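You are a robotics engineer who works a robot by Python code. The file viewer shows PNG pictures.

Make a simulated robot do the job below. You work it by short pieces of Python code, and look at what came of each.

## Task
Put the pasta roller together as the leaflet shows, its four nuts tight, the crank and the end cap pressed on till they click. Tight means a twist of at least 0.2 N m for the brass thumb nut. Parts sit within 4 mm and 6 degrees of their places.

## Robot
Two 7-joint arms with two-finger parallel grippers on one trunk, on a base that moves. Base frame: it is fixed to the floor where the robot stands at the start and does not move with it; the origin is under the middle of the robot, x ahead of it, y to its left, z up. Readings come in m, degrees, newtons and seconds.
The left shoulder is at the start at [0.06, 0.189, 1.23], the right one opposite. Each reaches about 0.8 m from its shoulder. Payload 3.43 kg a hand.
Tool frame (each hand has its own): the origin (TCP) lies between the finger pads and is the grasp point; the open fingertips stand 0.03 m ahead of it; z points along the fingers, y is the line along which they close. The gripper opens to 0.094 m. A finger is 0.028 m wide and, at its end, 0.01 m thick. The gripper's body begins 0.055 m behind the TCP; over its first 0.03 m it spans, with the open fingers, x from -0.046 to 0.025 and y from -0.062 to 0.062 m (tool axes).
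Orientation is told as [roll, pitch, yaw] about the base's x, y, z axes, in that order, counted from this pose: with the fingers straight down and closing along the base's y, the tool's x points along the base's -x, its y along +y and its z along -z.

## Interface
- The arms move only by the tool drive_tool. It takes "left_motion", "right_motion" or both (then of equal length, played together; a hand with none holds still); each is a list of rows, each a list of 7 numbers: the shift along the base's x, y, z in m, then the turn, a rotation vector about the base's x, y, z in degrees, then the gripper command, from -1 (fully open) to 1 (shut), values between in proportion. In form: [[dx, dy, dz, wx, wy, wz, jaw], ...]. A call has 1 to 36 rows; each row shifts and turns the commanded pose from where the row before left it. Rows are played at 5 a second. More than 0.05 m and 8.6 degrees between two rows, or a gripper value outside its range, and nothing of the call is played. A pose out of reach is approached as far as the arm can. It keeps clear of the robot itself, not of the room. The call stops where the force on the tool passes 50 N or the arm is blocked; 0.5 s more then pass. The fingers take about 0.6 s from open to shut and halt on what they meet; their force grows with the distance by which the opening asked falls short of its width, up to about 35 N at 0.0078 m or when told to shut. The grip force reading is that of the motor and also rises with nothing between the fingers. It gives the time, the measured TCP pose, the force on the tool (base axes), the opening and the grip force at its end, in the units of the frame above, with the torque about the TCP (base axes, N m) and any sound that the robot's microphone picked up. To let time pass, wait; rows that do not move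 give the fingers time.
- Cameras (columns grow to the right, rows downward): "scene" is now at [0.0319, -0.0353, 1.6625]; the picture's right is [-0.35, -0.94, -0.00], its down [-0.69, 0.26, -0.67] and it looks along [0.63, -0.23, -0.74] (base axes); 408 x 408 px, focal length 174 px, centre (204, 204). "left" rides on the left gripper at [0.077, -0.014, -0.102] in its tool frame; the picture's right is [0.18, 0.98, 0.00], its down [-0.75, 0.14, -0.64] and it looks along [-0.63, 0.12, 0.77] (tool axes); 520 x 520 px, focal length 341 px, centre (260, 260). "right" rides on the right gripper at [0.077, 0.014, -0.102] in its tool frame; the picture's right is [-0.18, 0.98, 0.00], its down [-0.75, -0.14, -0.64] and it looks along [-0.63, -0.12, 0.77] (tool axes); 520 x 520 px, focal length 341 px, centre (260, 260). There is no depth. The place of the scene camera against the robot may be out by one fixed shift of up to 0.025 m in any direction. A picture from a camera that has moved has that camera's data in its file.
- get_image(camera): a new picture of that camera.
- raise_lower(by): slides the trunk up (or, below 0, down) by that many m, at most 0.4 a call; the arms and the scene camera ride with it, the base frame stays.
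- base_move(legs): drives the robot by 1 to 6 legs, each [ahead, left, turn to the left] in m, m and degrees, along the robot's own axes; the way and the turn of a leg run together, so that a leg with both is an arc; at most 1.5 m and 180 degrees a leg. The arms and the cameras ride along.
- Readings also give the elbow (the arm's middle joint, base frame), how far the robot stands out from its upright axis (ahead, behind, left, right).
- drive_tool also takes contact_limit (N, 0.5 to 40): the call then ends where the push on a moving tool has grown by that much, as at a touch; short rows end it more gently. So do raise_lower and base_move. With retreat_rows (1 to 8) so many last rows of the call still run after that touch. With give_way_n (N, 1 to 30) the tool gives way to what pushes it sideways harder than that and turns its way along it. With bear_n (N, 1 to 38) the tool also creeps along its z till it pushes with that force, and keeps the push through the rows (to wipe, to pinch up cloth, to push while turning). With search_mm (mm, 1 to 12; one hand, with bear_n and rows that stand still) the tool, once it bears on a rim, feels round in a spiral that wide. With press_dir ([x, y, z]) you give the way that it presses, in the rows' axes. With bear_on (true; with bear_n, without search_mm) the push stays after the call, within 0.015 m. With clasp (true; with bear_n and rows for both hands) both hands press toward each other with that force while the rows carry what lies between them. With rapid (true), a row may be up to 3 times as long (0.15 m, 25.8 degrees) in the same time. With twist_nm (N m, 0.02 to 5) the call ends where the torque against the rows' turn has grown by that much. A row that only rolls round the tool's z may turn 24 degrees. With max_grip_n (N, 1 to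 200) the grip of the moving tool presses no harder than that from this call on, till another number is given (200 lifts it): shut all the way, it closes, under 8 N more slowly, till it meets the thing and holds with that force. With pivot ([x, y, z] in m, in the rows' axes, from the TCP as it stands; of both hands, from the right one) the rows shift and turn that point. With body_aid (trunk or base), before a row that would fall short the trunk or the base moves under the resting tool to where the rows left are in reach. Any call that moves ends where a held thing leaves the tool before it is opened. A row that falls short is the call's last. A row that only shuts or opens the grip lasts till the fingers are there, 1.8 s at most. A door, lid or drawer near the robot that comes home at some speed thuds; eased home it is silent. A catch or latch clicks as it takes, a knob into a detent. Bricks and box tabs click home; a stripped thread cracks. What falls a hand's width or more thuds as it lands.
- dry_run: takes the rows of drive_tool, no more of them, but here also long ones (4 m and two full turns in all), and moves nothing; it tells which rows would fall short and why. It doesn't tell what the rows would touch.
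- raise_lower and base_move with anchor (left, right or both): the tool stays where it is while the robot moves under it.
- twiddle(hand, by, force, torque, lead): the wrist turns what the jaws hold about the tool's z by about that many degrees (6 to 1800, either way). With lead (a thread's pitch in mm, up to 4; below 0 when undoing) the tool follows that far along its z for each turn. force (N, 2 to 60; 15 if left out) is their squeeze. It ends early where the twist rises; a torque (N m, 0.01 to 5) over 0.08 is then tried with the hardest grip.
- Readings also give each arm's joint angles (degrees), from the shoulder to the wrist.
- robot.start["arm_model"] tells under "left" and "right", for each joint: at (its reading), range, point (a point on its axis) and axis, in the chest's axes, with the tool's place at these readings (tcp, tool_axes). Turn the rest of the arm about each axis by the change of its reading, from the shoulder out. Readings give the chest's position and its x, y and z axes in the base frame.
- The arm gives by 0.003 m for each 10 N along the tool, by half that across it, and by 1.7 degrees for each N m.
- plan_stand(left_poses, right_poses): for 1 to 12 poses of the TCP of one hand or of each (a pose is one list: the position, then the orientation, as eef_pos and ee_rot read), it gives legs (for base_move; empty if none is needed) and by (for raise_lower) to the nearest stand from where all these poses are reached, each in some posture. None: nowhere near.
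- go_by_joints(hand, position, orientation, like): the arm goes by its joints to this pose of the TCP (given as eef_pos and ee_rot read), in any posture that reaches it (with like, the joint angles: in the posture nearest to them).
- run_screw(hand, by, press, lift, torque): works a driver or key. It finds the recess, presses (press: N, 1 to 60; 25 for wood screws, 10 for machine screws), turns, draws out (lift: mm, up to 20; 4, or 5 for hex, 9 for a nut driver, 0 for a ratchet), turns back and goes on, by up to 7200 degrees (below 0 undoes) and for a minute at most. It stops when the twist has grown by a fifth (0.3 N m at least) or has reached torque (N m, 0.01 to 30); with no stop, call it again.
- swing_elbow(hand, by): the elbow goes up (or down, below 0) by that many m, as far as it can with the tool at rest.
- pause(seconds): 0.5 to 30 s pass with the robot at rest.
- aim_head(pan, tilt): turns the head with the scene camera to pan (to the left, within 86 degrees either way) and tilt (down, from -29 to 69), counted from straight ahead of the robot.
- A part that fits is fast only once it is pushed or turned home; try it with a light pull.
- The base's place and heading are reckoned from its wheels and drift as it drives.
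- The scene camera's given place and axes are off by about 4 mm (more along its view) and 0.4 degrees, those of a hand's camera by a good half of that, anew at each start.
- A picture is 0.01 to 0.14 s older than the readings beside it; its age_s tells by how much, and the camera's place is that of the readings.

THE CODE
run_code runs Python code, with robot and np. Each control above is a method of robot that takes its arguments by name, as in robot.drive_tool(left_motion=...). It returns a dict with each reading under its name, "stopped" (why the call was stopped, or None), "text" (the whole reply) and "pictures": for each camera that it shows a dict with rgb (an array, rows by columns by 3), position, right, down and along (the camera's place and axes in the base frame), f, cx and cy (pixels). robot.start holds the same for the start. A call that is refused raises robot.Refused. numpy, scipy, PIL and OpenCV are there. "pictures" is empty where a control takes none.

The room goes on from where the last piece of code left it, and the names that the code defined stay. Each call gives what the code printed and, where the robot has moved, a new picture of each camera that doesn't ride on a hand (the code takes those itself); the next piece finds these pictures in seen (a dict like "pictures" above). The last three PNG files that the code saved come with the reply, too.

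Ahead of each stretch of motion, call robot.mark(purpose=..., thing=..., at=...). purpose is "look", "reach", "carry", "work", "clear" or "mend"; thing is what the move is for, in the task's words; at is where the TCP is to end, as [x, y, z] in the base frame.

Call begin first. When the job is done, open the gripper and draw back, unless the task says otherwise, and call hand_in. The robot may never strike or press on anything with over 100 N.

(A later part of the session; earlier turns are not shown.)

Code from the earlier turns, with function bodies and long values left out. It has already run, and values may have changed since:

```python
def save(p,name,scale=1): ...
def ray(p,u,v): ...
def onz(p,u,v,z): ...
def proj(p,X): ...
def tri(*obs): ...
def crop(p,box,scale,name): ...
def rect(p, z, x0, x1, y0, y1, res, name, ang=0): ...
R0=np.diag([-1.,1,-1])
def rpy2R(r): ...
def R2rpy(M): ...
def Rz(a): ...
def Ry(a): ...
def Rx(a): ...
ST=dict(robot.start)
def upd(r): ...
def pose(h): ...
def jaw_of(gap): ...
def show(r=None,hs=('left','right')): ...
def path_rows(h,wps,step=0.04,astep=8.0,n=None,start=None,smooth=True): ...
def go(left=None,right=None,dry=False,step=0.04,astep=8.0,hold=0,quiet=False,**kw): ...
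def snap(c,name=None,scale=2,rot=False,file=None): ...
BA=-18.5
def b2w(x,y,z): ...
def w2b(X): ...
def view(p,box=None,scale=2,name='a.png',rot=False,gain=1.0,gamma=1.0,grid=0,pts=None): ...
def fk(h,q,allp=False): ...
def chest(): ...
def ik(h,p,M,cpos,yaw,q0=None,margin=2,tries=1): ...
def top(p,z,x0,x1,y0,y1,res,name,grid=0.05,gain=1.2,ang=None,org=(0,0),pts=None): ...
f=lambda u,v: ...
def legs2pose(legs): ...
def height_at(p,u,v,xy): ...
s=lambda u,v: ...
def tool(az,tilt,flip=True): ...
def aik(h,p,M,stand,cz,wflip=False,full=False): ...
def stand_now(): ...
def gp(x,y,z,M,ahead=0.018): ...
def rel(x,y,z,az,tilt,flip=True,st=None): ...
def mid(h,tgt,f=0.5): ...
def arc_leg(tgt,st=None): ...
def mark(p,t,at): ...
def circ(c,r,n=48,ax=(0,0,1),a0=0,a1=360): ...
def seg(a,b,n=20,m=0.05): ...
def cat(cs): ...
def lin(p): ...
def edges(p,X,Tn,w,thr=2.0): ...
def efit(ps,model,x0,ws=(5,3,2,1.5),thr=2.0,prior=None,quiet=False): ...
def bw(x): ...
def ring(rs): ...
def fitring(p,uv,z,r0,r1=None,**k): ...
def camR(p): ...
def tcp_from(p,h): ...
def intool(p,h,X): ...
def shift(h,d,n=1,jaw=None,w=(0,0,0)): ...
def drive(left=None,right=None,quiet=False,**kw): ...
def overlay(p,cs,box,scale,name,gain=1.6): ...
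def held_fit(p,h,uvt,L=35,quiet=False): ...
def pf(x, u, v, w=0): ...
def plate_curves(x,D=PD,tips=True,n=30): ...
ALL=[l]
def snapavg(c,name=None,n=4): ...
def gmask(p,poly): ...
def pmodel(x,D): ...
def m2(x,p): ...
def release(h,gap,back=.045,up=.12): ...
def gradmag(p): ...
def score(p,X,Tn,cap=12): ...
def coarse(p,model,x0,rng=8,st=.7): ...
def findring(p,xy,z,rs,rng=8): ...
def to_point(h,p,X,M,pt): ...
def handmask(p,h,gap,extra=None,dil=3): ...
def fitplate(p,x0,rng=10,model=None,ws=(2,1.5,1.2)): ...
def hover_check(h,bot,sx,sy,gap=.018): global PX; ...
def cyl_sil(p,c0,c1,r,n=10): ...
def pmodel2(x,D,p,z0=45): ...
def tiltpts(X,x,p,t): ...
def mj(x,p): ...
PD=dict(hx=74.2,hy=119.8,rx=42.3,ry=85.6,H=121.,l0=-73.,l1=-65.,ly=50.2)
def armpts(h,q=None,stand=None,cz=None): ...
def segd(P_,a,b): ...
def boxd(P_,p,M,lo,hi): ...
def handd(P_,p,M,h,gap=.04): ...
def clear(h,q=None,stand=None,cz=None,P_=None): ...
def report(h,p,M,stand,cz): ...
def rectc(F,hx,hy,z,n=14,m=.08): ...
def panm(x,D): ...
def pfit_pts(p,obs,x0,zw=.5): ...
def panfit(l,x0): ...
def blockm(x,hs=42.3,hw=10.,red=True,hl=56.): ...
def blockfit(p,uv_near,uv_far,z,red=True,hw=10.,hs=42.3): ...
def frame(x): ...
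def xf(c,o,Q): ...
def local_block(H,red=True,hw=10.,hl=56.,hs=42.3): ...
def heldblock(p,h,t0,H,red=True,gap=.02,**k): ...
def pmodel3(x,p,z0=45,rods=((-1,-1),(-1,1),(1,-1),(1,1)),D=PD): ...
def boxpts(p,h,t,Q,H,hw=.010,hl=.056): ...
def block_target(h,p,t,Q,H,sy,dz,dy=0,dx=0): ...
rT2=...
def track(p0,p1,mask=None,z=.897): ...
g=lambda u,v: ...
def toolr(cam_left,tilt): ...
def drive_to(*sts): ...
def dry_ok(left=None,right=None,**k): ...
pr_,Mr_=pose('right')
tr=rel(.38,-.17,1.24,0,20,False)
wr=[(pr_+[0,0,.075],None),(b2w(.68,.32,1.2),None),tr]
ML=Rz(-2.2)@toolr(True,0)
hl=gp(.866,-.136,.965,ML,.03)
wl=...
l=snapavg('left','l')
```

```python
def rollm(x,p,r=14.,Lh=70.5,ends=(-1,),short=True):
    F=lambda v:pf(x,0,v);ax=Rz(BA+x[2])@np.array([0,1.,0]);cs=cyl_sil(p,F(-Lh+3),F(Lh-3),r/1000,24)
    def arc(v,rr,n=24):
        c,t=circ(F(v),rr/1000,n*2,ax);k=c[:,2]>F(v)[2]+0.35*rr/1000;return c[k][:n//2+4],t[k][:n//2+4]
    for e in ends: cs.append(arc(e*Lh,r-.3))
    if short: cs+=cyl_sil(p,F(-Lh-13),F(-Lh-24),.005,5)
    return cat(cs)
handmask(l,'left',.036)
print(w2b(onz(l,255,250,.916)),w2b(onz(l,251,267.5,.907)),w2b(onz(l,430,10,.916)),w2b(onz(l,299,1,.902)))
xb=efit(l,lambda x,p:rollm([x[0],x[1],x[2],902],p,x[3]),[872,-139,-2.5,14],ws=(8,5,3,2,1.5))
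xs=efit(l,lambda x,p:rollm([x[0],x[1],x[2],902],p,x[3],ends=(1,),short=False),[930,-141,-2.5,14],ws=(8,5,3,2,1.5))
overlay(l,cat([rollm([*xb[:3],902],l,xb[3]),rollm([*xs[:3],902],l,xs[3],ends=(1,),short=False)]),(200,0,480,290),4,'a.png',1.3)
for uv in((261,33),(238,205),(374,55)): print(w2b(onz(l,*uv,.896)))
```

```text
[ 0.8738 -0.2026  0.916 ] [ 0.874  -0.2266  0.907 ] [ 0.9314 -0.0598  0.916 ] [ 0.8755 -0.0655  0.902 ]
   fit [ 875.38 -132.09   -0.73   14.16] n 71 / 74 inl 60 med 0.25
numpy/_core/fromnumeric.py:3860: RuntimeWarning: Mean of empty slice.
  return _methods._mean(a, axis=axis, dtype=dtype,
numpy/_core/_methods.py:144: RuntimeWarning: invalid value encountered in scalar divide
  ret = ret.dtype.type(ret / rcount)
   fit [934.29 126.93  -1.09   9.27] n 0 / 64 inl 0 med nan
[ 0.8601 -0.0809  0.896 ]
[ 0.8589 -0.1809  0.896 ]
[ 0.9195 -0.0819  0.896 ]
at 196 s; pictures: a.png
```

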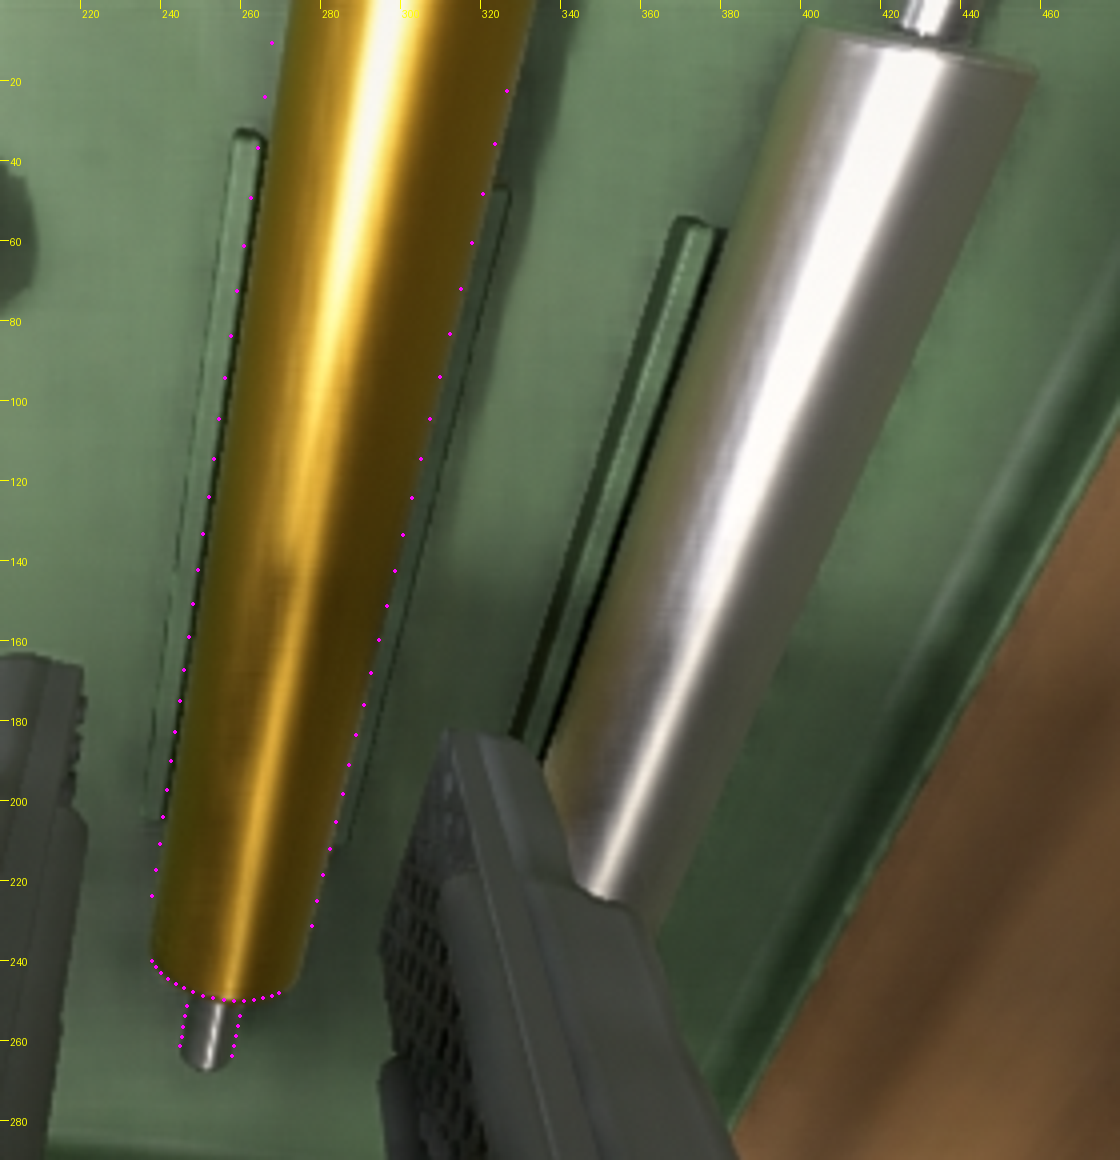

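```python
xb=np.array([875.7,-131.2,-1.0,902]);ML=Rz(-1.0)@toolr(True,0)
d,w=to_point('left',l,pf(xb,0,0,-5.5),ML,(0,0,.03));print(w2b(d)*1000,w)
mark('reach','brass roller',pose('left')[0]+d)
drive(left=shift('left',d+[0,0,.024],2,w=w)+shift('left',[0,0,-.016],1),quiet=True)
r=drive(left=shift('left',[0,0,-.008],4)+shift('left',[0,0,0]),contact_limit=4)
l=snapavg('left','l');handmask(l,'left',.036)
x=efit(l,lambda x,p:rollm([x[0],xb[1],x[1],902],p,x[2],71.4),[xb[0],xb[2],13.8],ws=(6,4,2,1.5));print(intool(l,'left',pf([x[0],xb[1],x[1],902],0,0))*1000)
overlay(l,rollm([x[0],xb[1],x[1],902],l,x[2],71.4),(140,0,420,330),3,'a.png',1.4)
```

```text
[  8.684    5.4956 -71.1879] [-0.0596  0.138   1.3399]
t 198.3 stopped: None
  left [ 0.7897 -0.4021  0.9221] [  -0.1    0.  -109.5] F [-1.0, 1.4, 0.2] T [0.01, 0.03, -0.03] gap 0.0357 gf 0.0 q [78.5, 71.7, 17.3, 53.3, 0.0, 37.7, -89.7]
  > left joints allow a turn about the tool's z of: [80.0, -260.0]
  > stops so far: 2
   fit [875.31  -1.11  13.86] n 28 / 74 inl 26 med 0.1
[-1.3522 -0.7993 21.6129]
at 198 s; pictures: scene, a.png
```

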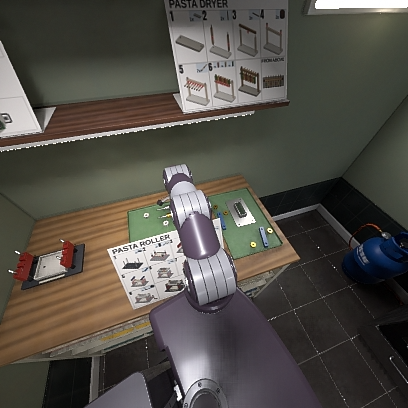

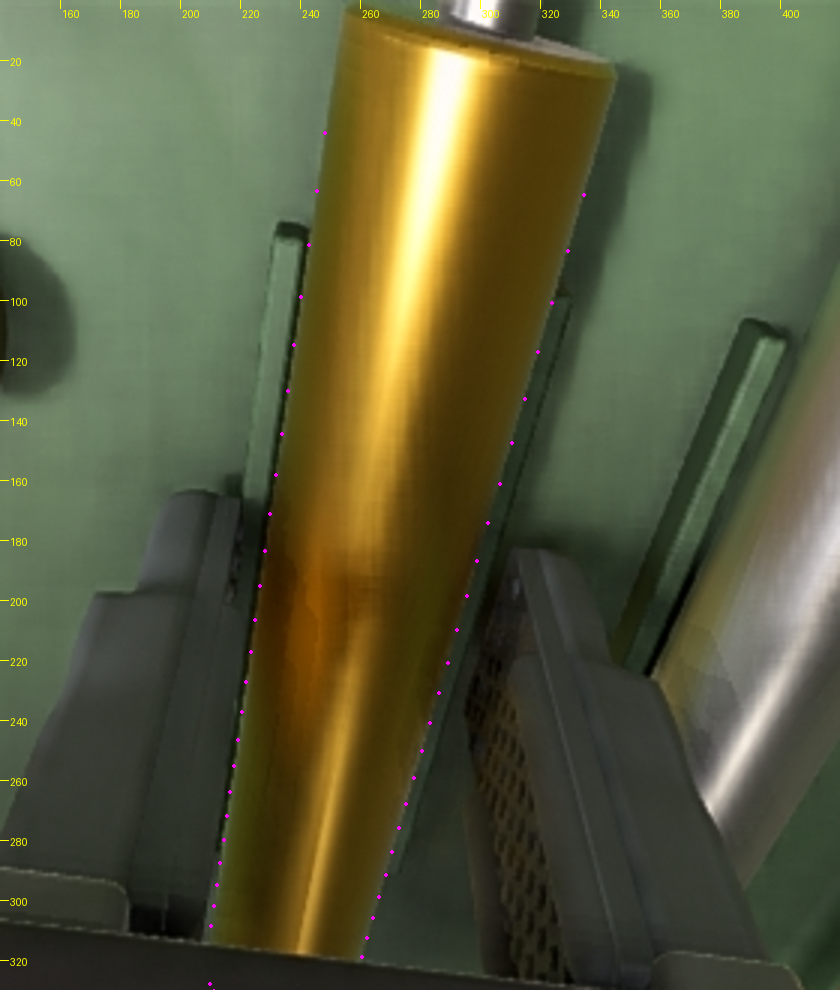

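```python
view(l,(360,95,420,145),14,'a.png',False,1.8,grid=10)
l0=ALL[-2]
for a_,b_ in(((261.3,35),(236.5,79.5)),((376,57.5),(396.5,114))): X,e=tri((l0,*a_),(l,*b_));print(w2b(X),e)
print(w2b(l['position']),w2b(l0['position']),w2b(tcp_from(l,'left')[0]))
```

```text
[ 0.8602 -0.082   0.8921] [0.0002, 0.0002]
[ 0.9232 -0.0842  0.8874] [0.0006, 0.0006]
[ 0.8636 -0.0526  1.0256] [ 0.856  -0.0594  1.0998] [ 0.8762 -0.1299  0.9236]
at 198 s; pictures: a.png
```

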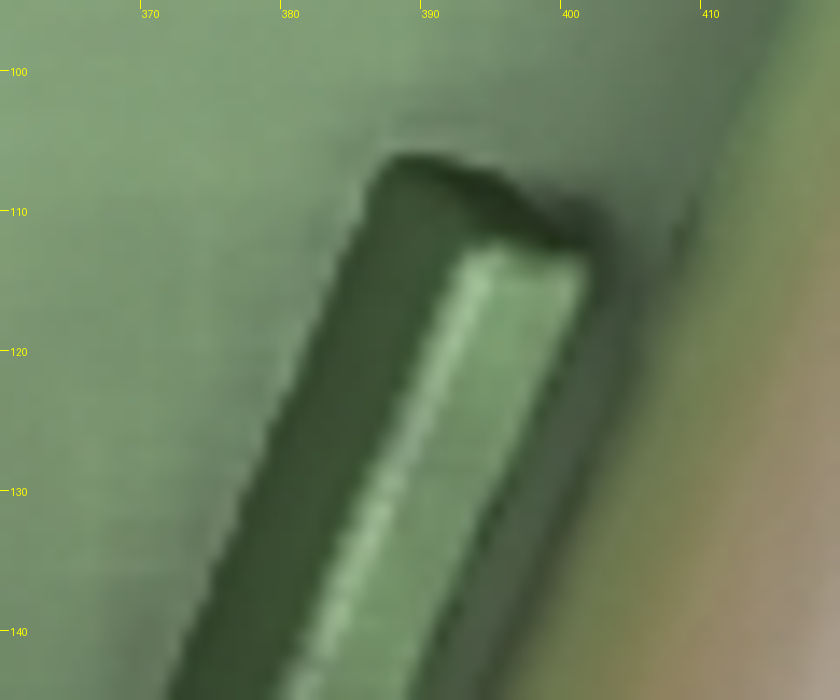

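```python
drive(left=shift('left',np.array([0,0,.0025])+ML[:,1]*-.0008)+shift('left',[0,0,0],1,1))
if .025<ST['left_finger_gap']<.03:
    mark('carry','brass roller',b2w(.791,.49,.995))
    pl_,Ml_=pose('left')
    wl=[(pl_+[0,0,.03],None),(b2w(.85,-.125,1.05),Rz(10)@Ml_),(b2w(.82,-.12,1.10),Rz(90)@Ml_),(b2w(.80,-.10,1.13),Rz(170)@Ml_),(b2w(.795,-.09,1.135),toolr(False,0))]
    dry_ok(left=wl)
    l=snapavg('left','l');view(l,(200,0,400,120),5,'a.png',False,1.4,grid=10)
```

```text
t 199.0 stopped: None
  left [ 0.7885 -0.4009  0.9278] [  -0.2    0.  -109.5] F [-1.0, -0.1, 0.6] T [0.06, 0.02, 0.03] gap 0.0275 gf 35.2 q [78.5, 71.1, 17.6, 53.8, 0.0, 37.7, -89.8]
  > left joints allow a turn about the tool's z of: [80.0, -260.0]
  > stops so far: 2
26 rows; every row is in reach
at 199 s; pictures: scene, a.png
```

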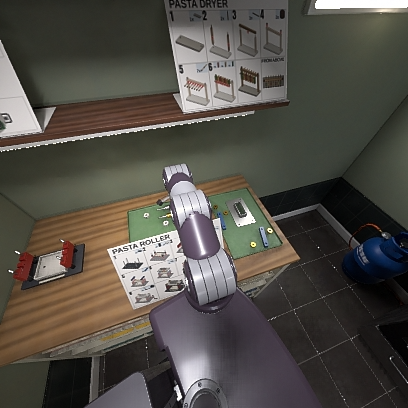

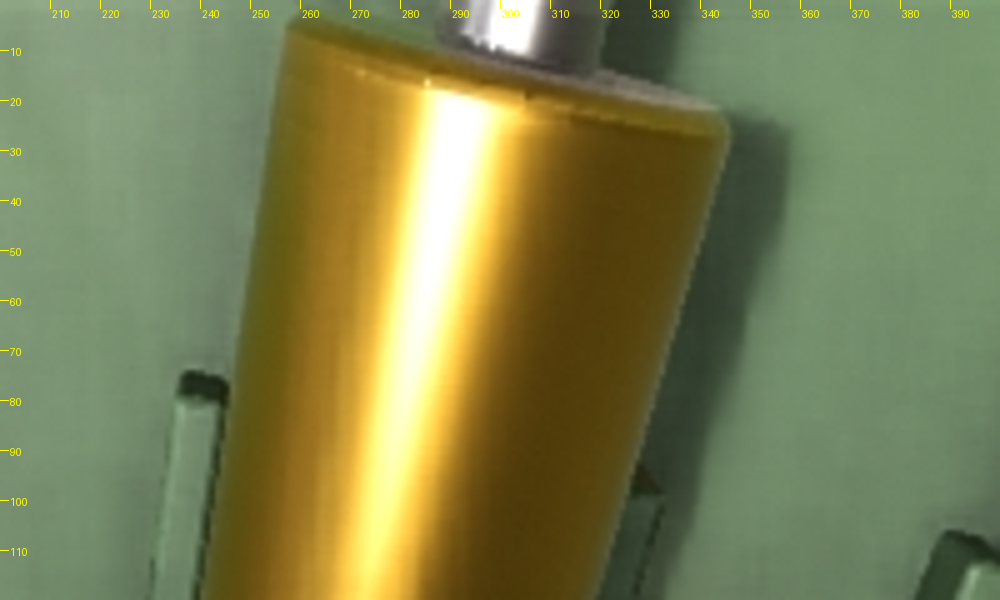

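```python
a,B=tcp_from(l,'left');print('near face',intool(l,'left',onz(l,301,13.5,a[2]-.0235+.013))*1000)
go(left=wl)
l=snapavg('left','l');view(l,(140,0,420,330),2,'a.png',False,1.4,grid=20)
if ST['left_finger_gap']>.025:
    drive_to((.17,.26,-80))
    pl_,Ml_=pose('left');print(w2b(pl_))
    l=snapavg('left','l');view(l,(0,0,520,340),2.5,'b.png',False,1.4,grid=20)
```

```text
near face [71.2973 -1.7639 10.3238]
t 204.8 stopped: None
  left [ 0.7253 -0.3393  1.134 ] [ 0.   0.  71.3] F [-0.5, 0.1, -3.9] T [-0.03, 0.02, 0.04] gap 0.0275 gf 34.7 q [83.6, 26.9, 24.0, 87.8, -0.1, 41.3, 86.0]
  > left joints allow a turn about the tool's z of: [250.0, -80.0]
  > stops so far: 2
base None [  0.1688   0.264  -80.3   ]
[0.7909 0.2602 1.1329]
at 207 s; pictures: scene, a.png, b.png
```

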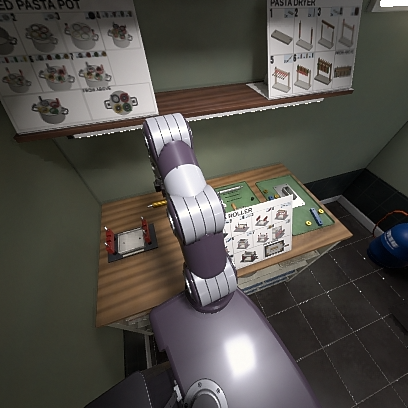

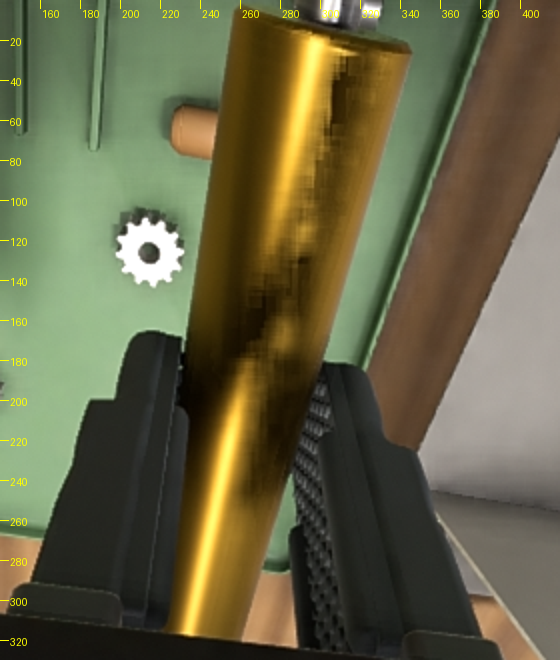

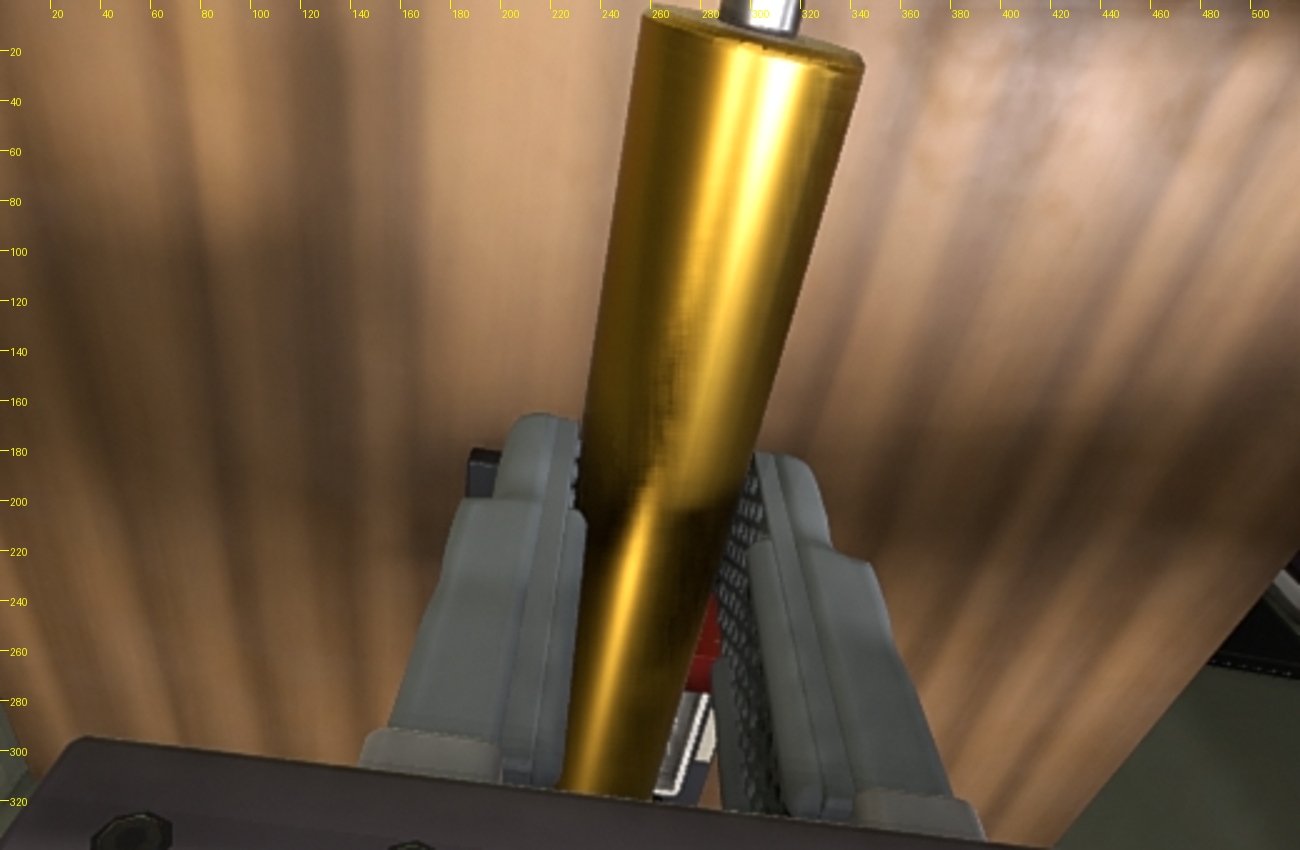

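```python
c=w2b(onz(l,187,184.5,.897))*1000;print(c)
PX=np.array([c[0]-74.2,c[1]+119.8,0.,897])
rt=np.array([0,0,.0235])
ML=toolr(False,0);d,w=to_point('left',l,pf(PX,15,-38,133),ML,rt);tgt=pose('left')[0]+d;print(w2b(tgt))
if dry_ok(left=[(tgt+b2w(0,-.05,.04),ML),(tgt,ML),(tgt+b2w(0,.038,-.065),ML)]):
    go(left=[(tgt+b2w(0,-.05,.04),ML),(tgt,ML)],hold=2)
    l=snapavg('left','l');overlay(l,pmodel3(PX,l),(60,0,520,330),3,'a.png',1.6)
```

```text
[852.891  372.8743 897.    ]
[0.7931 0.4528 1.0529]
8 rows; every row is in reach
t 209.1 stopped: None
  left [0.8943 0.1815 1.0534] [ 0.1  0.  71.8] F [-0.3, 0.5, -4.3] T [-0.02, 0.01, 0.0] gap 0.0275 gf 35.2 q [107.5, 45.4, 22.2, 72.1, 0.1, 40.4, 62.8]
  > left joints allow a turn about the tool's z of: [230.0, -110.0]
  > stops so far: 2
at 209 s; pictures: scene, a.png
```

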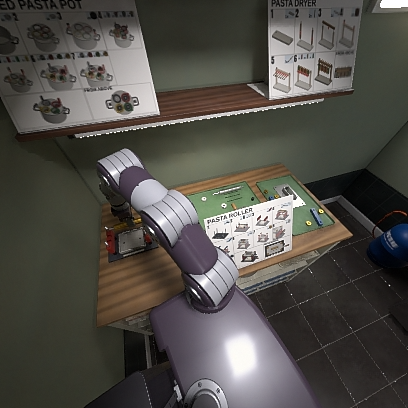

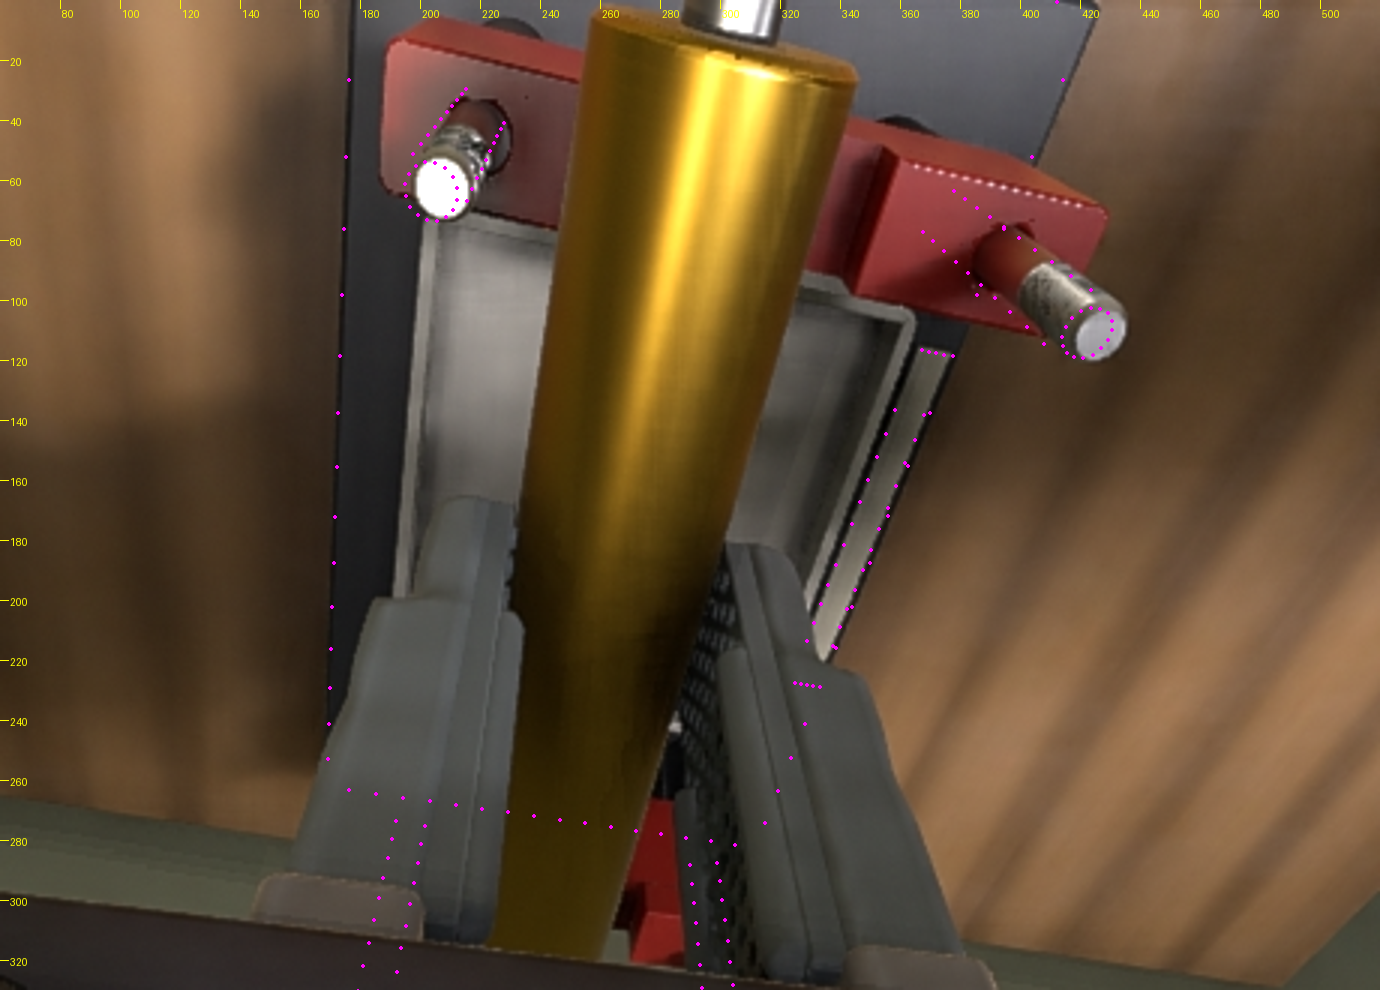

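```python
PX=pfit_pts(l,[((42.3,-85.6,PD['H']),(207.3,62.5)),((-42.3,-85.6,PD['H']),(426.3,111)),((-65,-50.2,.3),(366.3,115.7)),((-73,-50.2,.3),(377.3,118))],PX,.01)
a,B=tcp_from(l,'left');ca=w2b(a+B@rt)*1000
handmask(l,'left',.0275,dil=1)
xr_=efit(l,lambda x,p:rollm([x[0],ca[1],x[1],x[2]],p,13.85,68,ends=(),short=False),[ca[0],0.3,ca[2]],ws=(3,2,1.5));print(ca,intool(l,'left',bw([xr_[0],ca[1],xr_[2]]))*1000,R2rpy(B)-R2rpy(toolr(False,0)))
rp=np.vstack([circ(a+B@(rt+[s,0,0]),.0145,16,B[:,0])[0] for s in(-.073,.073)]);handmask(l,'left',.0275,rp)
PX2=efit(l,lambda x,p:pmodel3(x,p,84),PX,ws=(2,1.5),prior=[0,0,0,.1])
c=w2b(pf(PX,0,-85.6,80))*1000
xk=efit(l,lambda x,p:blockm(x),[c[0],c[1],PX[2],c[2]],ws=(3,2,1.5));print(c)
overlay(l,cat([blockm(xk),pmodel3(PX2,l,84)]),(160,0,460,240),4,'a.png',1.6)
```

```text
pts fit [777.87 492.07  -0.23 897.09] res [-0.1 -0.2 -0.6 -0.3  1.1  0.6  0.2  0.5  0. ]
   fit [ 791.14    0.5  1030.01] n 24 / 48 inl 21 med 0.15
[ 791.4768  456.3518 1032.0734] [-0.0093  0.3348 25.5641] [0.1759 0.2016 0.3501]
   fit [777.99 492.02  -0.36 898.24] n 107 / 240 inl 76 med 0.3
   fit [777.11 406.94  -0.41 978.82] n 82 / 126 inl 54 med 0.39
[777.5247 406.4748 977.092 ]
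at 209 s; pictures: a.png
```

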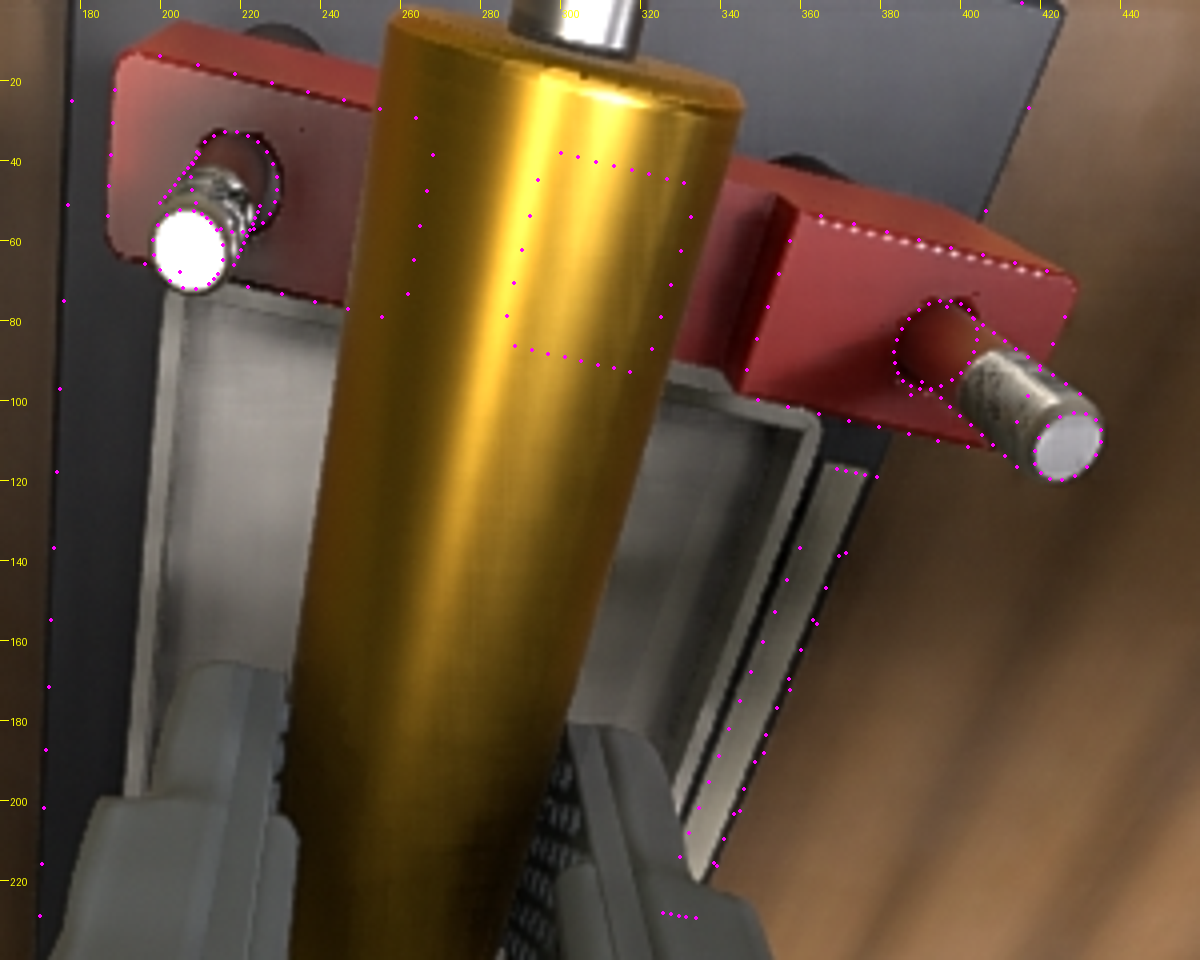

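```python
rt=np.array([0,.0003,.025]);ML=Rz(-.3-xr_[1])@B
d,w=to_point('left',l,pf(PX,14.7,0,92),ML,rt);print(w2b(d)*1000,w)
drive(left=shift('left',[d[0],d[1],d[2]*.5],2,w=w)+shift('left',[0,0,d[2]*.5],1)+shift('left',[0,0,0]),quiet=True)
l=snapavg('left','l');handmask(l,'left',.0275,np.vstack([circ(tcp_from(l,'left')[0]+tcp_from(l,'left')[1]@(rt+[s,0,0]),.0145,16,B[:,0])[0] for s in(-.073,.073)]))
PX3=efit(l,lambda x,p:pmodel3(x,p,84),PX2,ws=(4,2,1.5),prior=[0,0,0,.3])
d,w=to_point('left',l,pf(PX3+PX-PX2,14.7,0,73),Rz(PX3[2]-PX2[2])@ML,rt);print(w2b(d)*1000,w)
overlay(l,pmodel3(PX3,l,84),(100,0,480,330),2.5,'a.png',1.6)
```

```text
[  1.4008  35.6645 -41.4823] [-0.     -0.     -0.7969]
   fit [779.75 492.96  -0.39 895.58] n 46 / 240 inl 35 med 0.07
[ -0.2176  -0.7287 -19.8089] [0.3268 0.0224 0.1451]
at 210 s; pictures: scene, a.png
```

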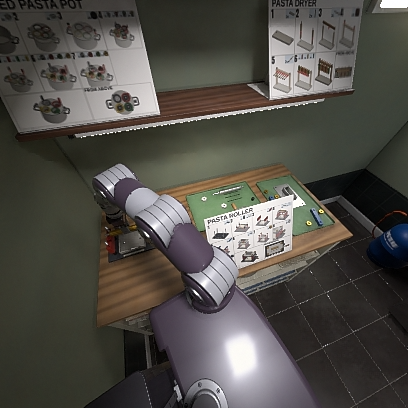

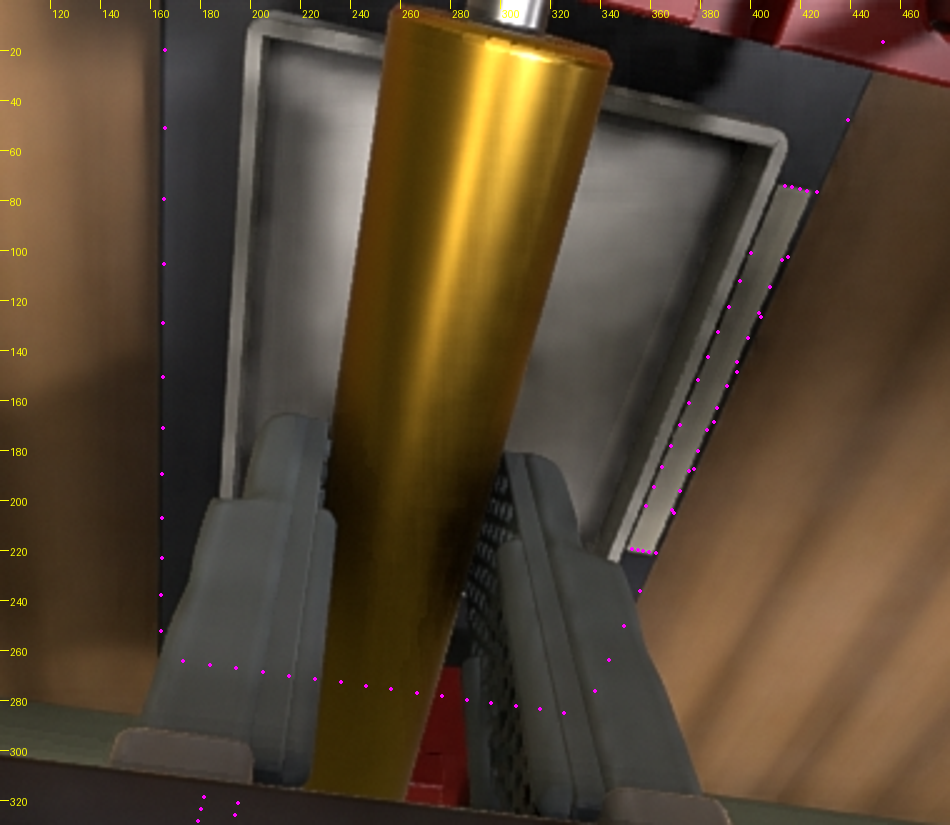

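```python
r=drive(left=shift('left',[d[0],d[1],-.004])+shift('left',[0,0,-.022],8),contact_limit=6)
l=snapavg('left','l');a,B=tcp_from(l,'left');print('axis',w2b(a+B@rt));view(l,(100,0,480,330),2.2,'a.png',False,1.6,grid=20)
```

```text
t 212.3 stopped: stopped in row 7 (left hand): the force on the tool changed by as much as was asked; the commanded pose now lies on the row's line, as far along as the tool got
  left [0.9082 0.2145 0.9984] [-0.4  0.8 70.9] F [0.3, 0.4, -2.9] T [-0.21, 0.08, 0.0] gap 0.0275 gf 34.4 q [111.3, 56.9, 20.7, 63.0, 1.4, 39.4, 57.1]
  > left joints allow a turn about the tool's z of: [230.0, -110.0]
  > stops so far: 2
  > stopped in row 7 (left hand): the force on the tool changed by as much as was asked; the commanded pose now lies on the row's line, as far along as the tool got
axis [0.7943 0.4927 0.9734]
at 212 s; pictures: scene, a.png
```

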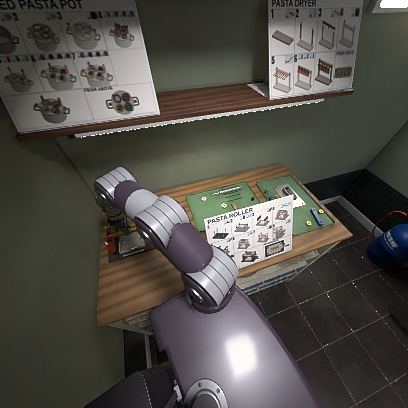

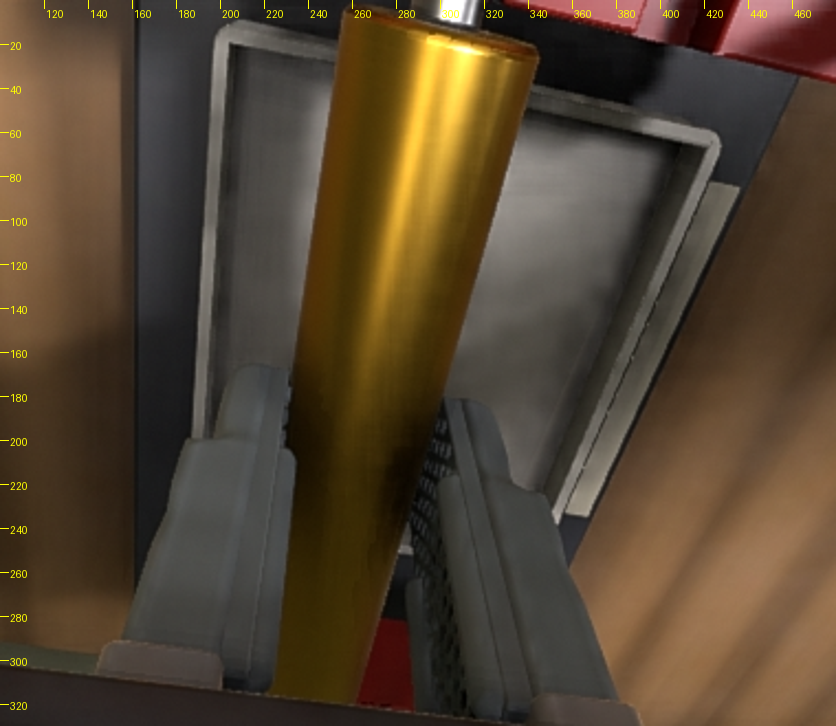

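```python
mark('clear','brass roller',b2w(.79,.40,1.12))
drive(left=shift('left',[0,0,0],2,jaw_of(.037)),quiet=True)
pl_,Ml_=pose('left')
go(left=[(pl_+[0,0,.04],None),(pl_+b2w(0,-.05,.085),None)])
l=snapavg('left','l');view(l,(100,0,480,330),3,'a.png',False,1.6,grid=20)
```

```text
t 214.2 stopped: None
  left [0.8945 0.1648 1.0858] [ 0.   0.  70.8] F [-0.2, -0.3, 0.0] T [0.01, 0.0, -0.03] gap 0.0373 gf 0.1 q [105.6, 41.2, 21.7, 74.0, 0.1, 42.9, 63.8]
  > left joints allow a turn about the tool's z of: [230.0, -100.0]
  > stops so far: 2
at 214 s; pictures: scene, a.png
```

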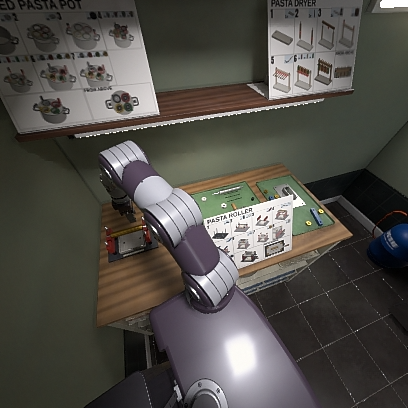

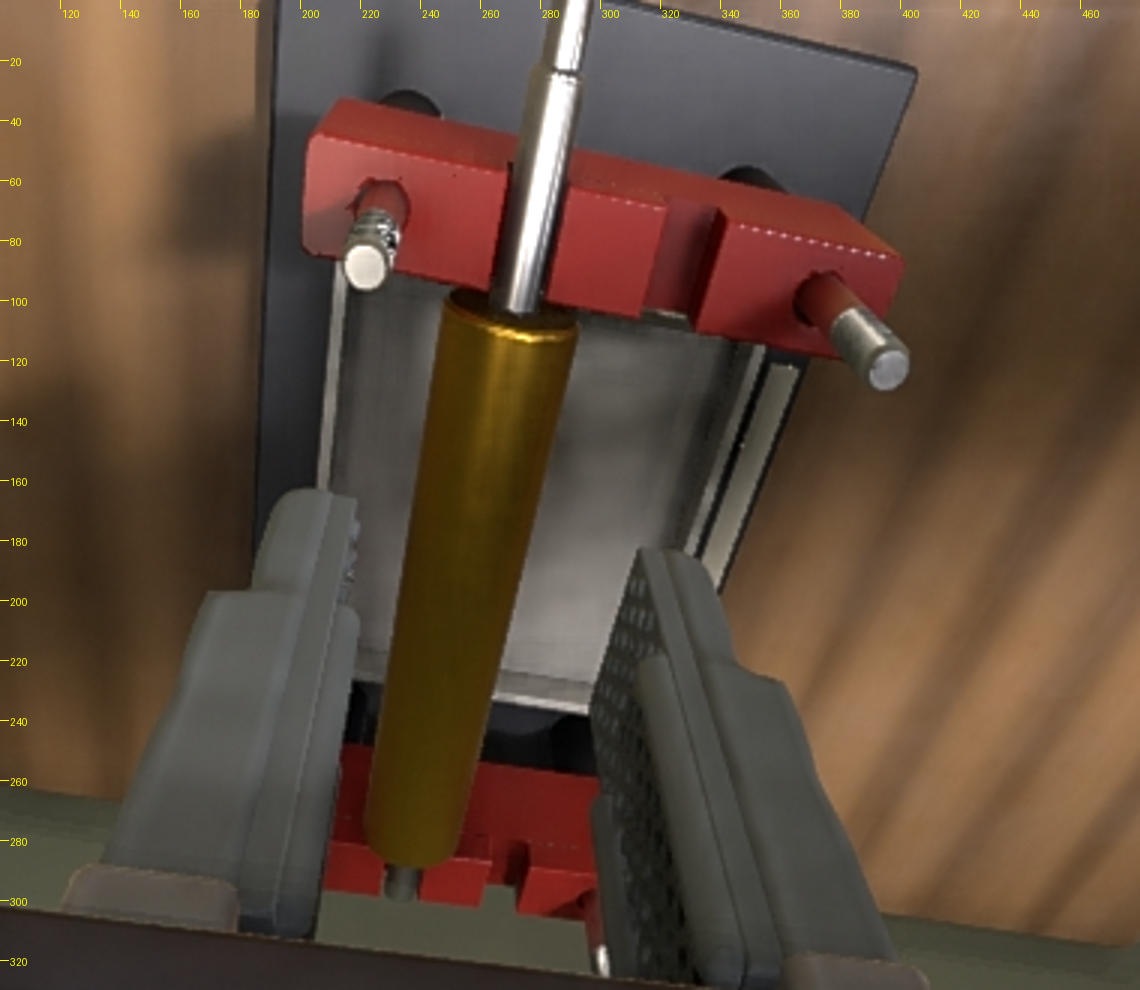

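```python
mark('reach','steel roller',b2w(.935,-.132,.928))
drive_to((.177,-.10,-80))
pl_,Ml_=pose('left');print(w2b(pl_))
ML=Rz(-1)@toolr(True,2);hl=gp(.934,-.132,.955,ML,.03)
wl=[(b2w(.84,-.02,1.075),Rz(-90)@Ml_),(b2w(.91,-.115,1.03),Rz(-172)@Ml_),(hl,ML,jaw_of(.036))]
report('left',hl-[0,0,.058],ML,stand_now(),1.3)
if dry_ok(left=wl+[(hl-[0,0,.06],ML)]):
    go(left=wl,hold=2);print(clear('left'))
    l=snapavg('left','l');view(l,(100,0,480,330),3,'a.png',False,1.3,grid=20)
```

```text
base None [  0.1751  -0.1022 -80.6   ]
[0.8023 0.0692 1.086 ]
left slope 35 .. 37 clear 0.069 .. 0.064 best (4.0, array([ 80.,  90.,   0.,  37.,   0.,  51., -91.])) {'fing': np.float64(0.241), 'body': np.float64(0.233), 'cam': np.float64(0.273)}
27 rows; every row is in reach
t 222.4 stopped: None
  left [ 0.841  -0.4233  0.9831] [   1.9   -0.3 -109.6] F [-0.3, -0.1, -0.7] T [-0.03, 0.01, -0.03] gap 0.0358 gf 0.0 q [80.7, 75.2, 9.9, 41.8, 0.4, 51.2, -91.2]
  > left joints allow a turn about the tool's z of: [80.0, -260.0]
  > stops so far: 2
[np.float64(0.159), np.float64(0.129), np.float64(0.144), np.float64(0.18), np.float64(0.26)]
at 222 s; pictures: scene, a.png
```

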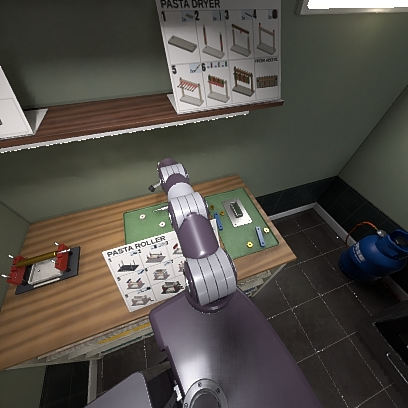

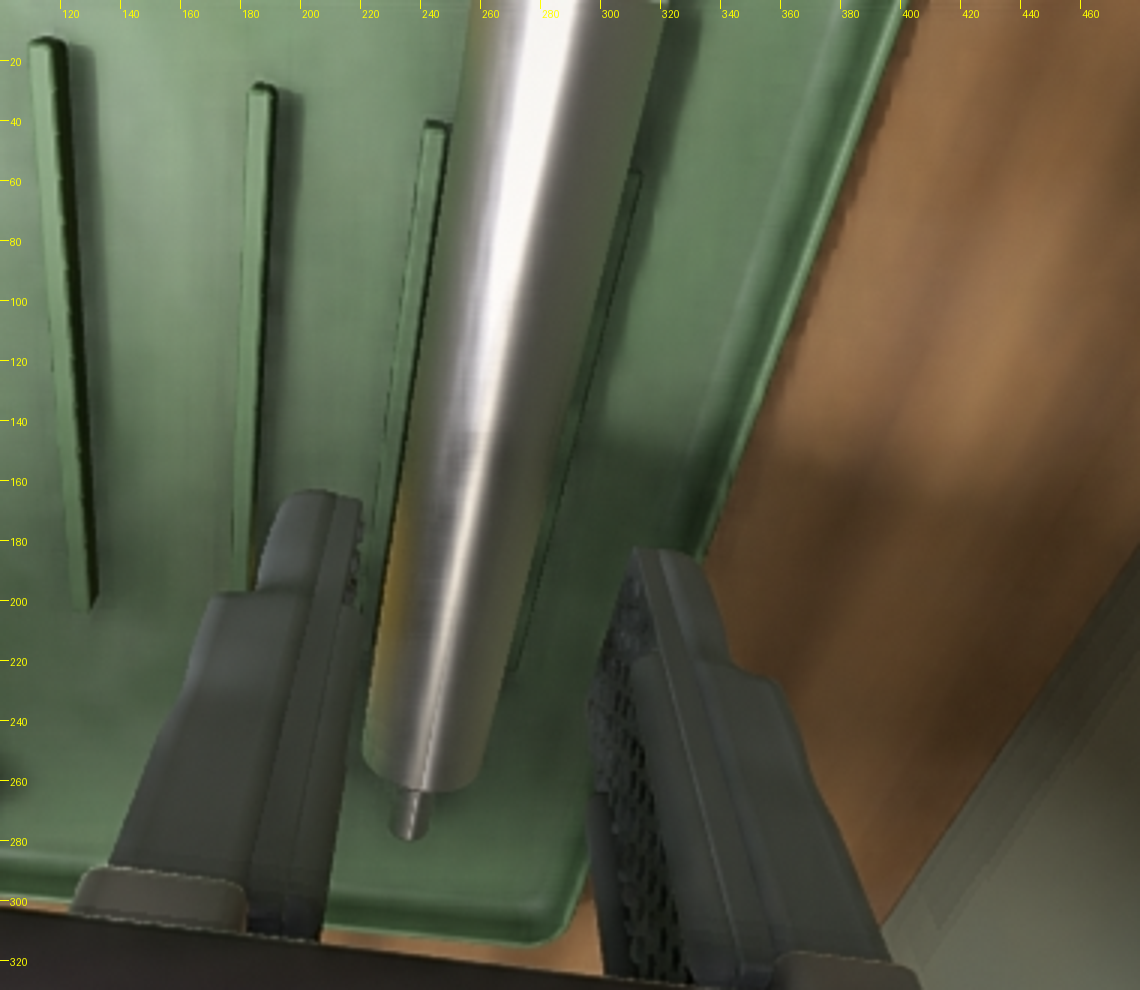

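```python
e1=[w2b(onz(l,*uv,.902))*1000 for uv in((256,0),(320,3),(221,248),(260,255))];print(e1)
n_=(e1[0]+e1[1])/2;f_=(e1[2]+e1[3])/2;yaw=np.degrees(np.arctan2(-(n_-f_)[0],(n_-f_)[1]))
far=w2b(onz(l,240,263.5,.9155))*1000;print(far,w2b(onz(l,244.5,42,.895)),w2b(onz(l,311,57,.895)))
cy=far[1]+71.4;cx=f_[0]+(n_[0]-f_[0])*(cy-f_[1])/(n_[1]-f_[1]);handmask(l,'left',.036)
x=efit(l,lambda x,p:rollm([x[0],x[1],x[2],902],p,x[3],71.4),[cx,cy,yaw,13.9],ws=(2,1.5));print(cx,cy,yaw)
xs=np.array([cx,cy,yaw,902]);ML=Rz(yaw)@toolr(True,2)
d,w=to_point('left',l,pf(xs,0,0),ML,(0,0,.0245));print(w2b(d)*1000,w)
drive(left=shift('left',d+[0,0,.02],2,w=w)+shift('left',[0,0,-.013],1),quiet=True)
r=drive(left=shift('left',[0,0,-.007],3)+shift('left',[0,0,0]),contact_limit=4)
l=snapavg('left','l');handmask(l,'left',.036)
x=efit(l,lambda x,p:rollm([x[0],cy,x[1],x[2]],p,13.86,71.4,ends=(),short=False),[cx,yaw,902],ws=(6,4,2,1.5));t=intool(l,'left',pf([x[0],cy,x[1],x[2]],0,0));print(t*1000)
overlay(l,rollm([x[0],cy,x[1],x[2]],l,13.86,71.4),(140,0,420,330),3,'a.png',1.4)
```

```text
[array([922.5797, -64.5797, 902.    ]), array([950.0441, -61.0326, 902.    ]), array([ 920.4564, -202.1274,  902.    ]), array([ 947.9719, -204.4904,  902.    ])]
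[ 933.8123 -202.5613  915.5   ] [ 0.9199 -0.0815  0.895 ] [ 0.9529 -0.0824  0.895 ]
   fit [ 935.57 -131.35   -1.17   13.9 ] n 71 / 74 inl 65 med 0.16
935.2913489612507 -131.1613154644254 -0.8553765957748758
[  1.5807   1.7858 -57.8251] [ 0.3026 -0.2677  0.2169]
t 224.4 stopped: None
  left [ 0.844  -0.4246  0.9262] [   1.9    0.2 -109.5] F [0.0, 0.4, 1.3] T [0.0, -0.01, 0.02] gap 0.0358 gf 0.0 q [80.5, 88.1, 5.7, 32.4, -0.2, 51.8, -90.6]
  > left joints allow a turn about the tool's z of: [80.0, -260.0]
  > stops so far: 2
   fit [935.3   -1.3  901.99] n 42 / 48 inl 42 med 0.1
[ 2.2778  0.209  24.6501]
at 224 s; pictures: scene, a.png
```

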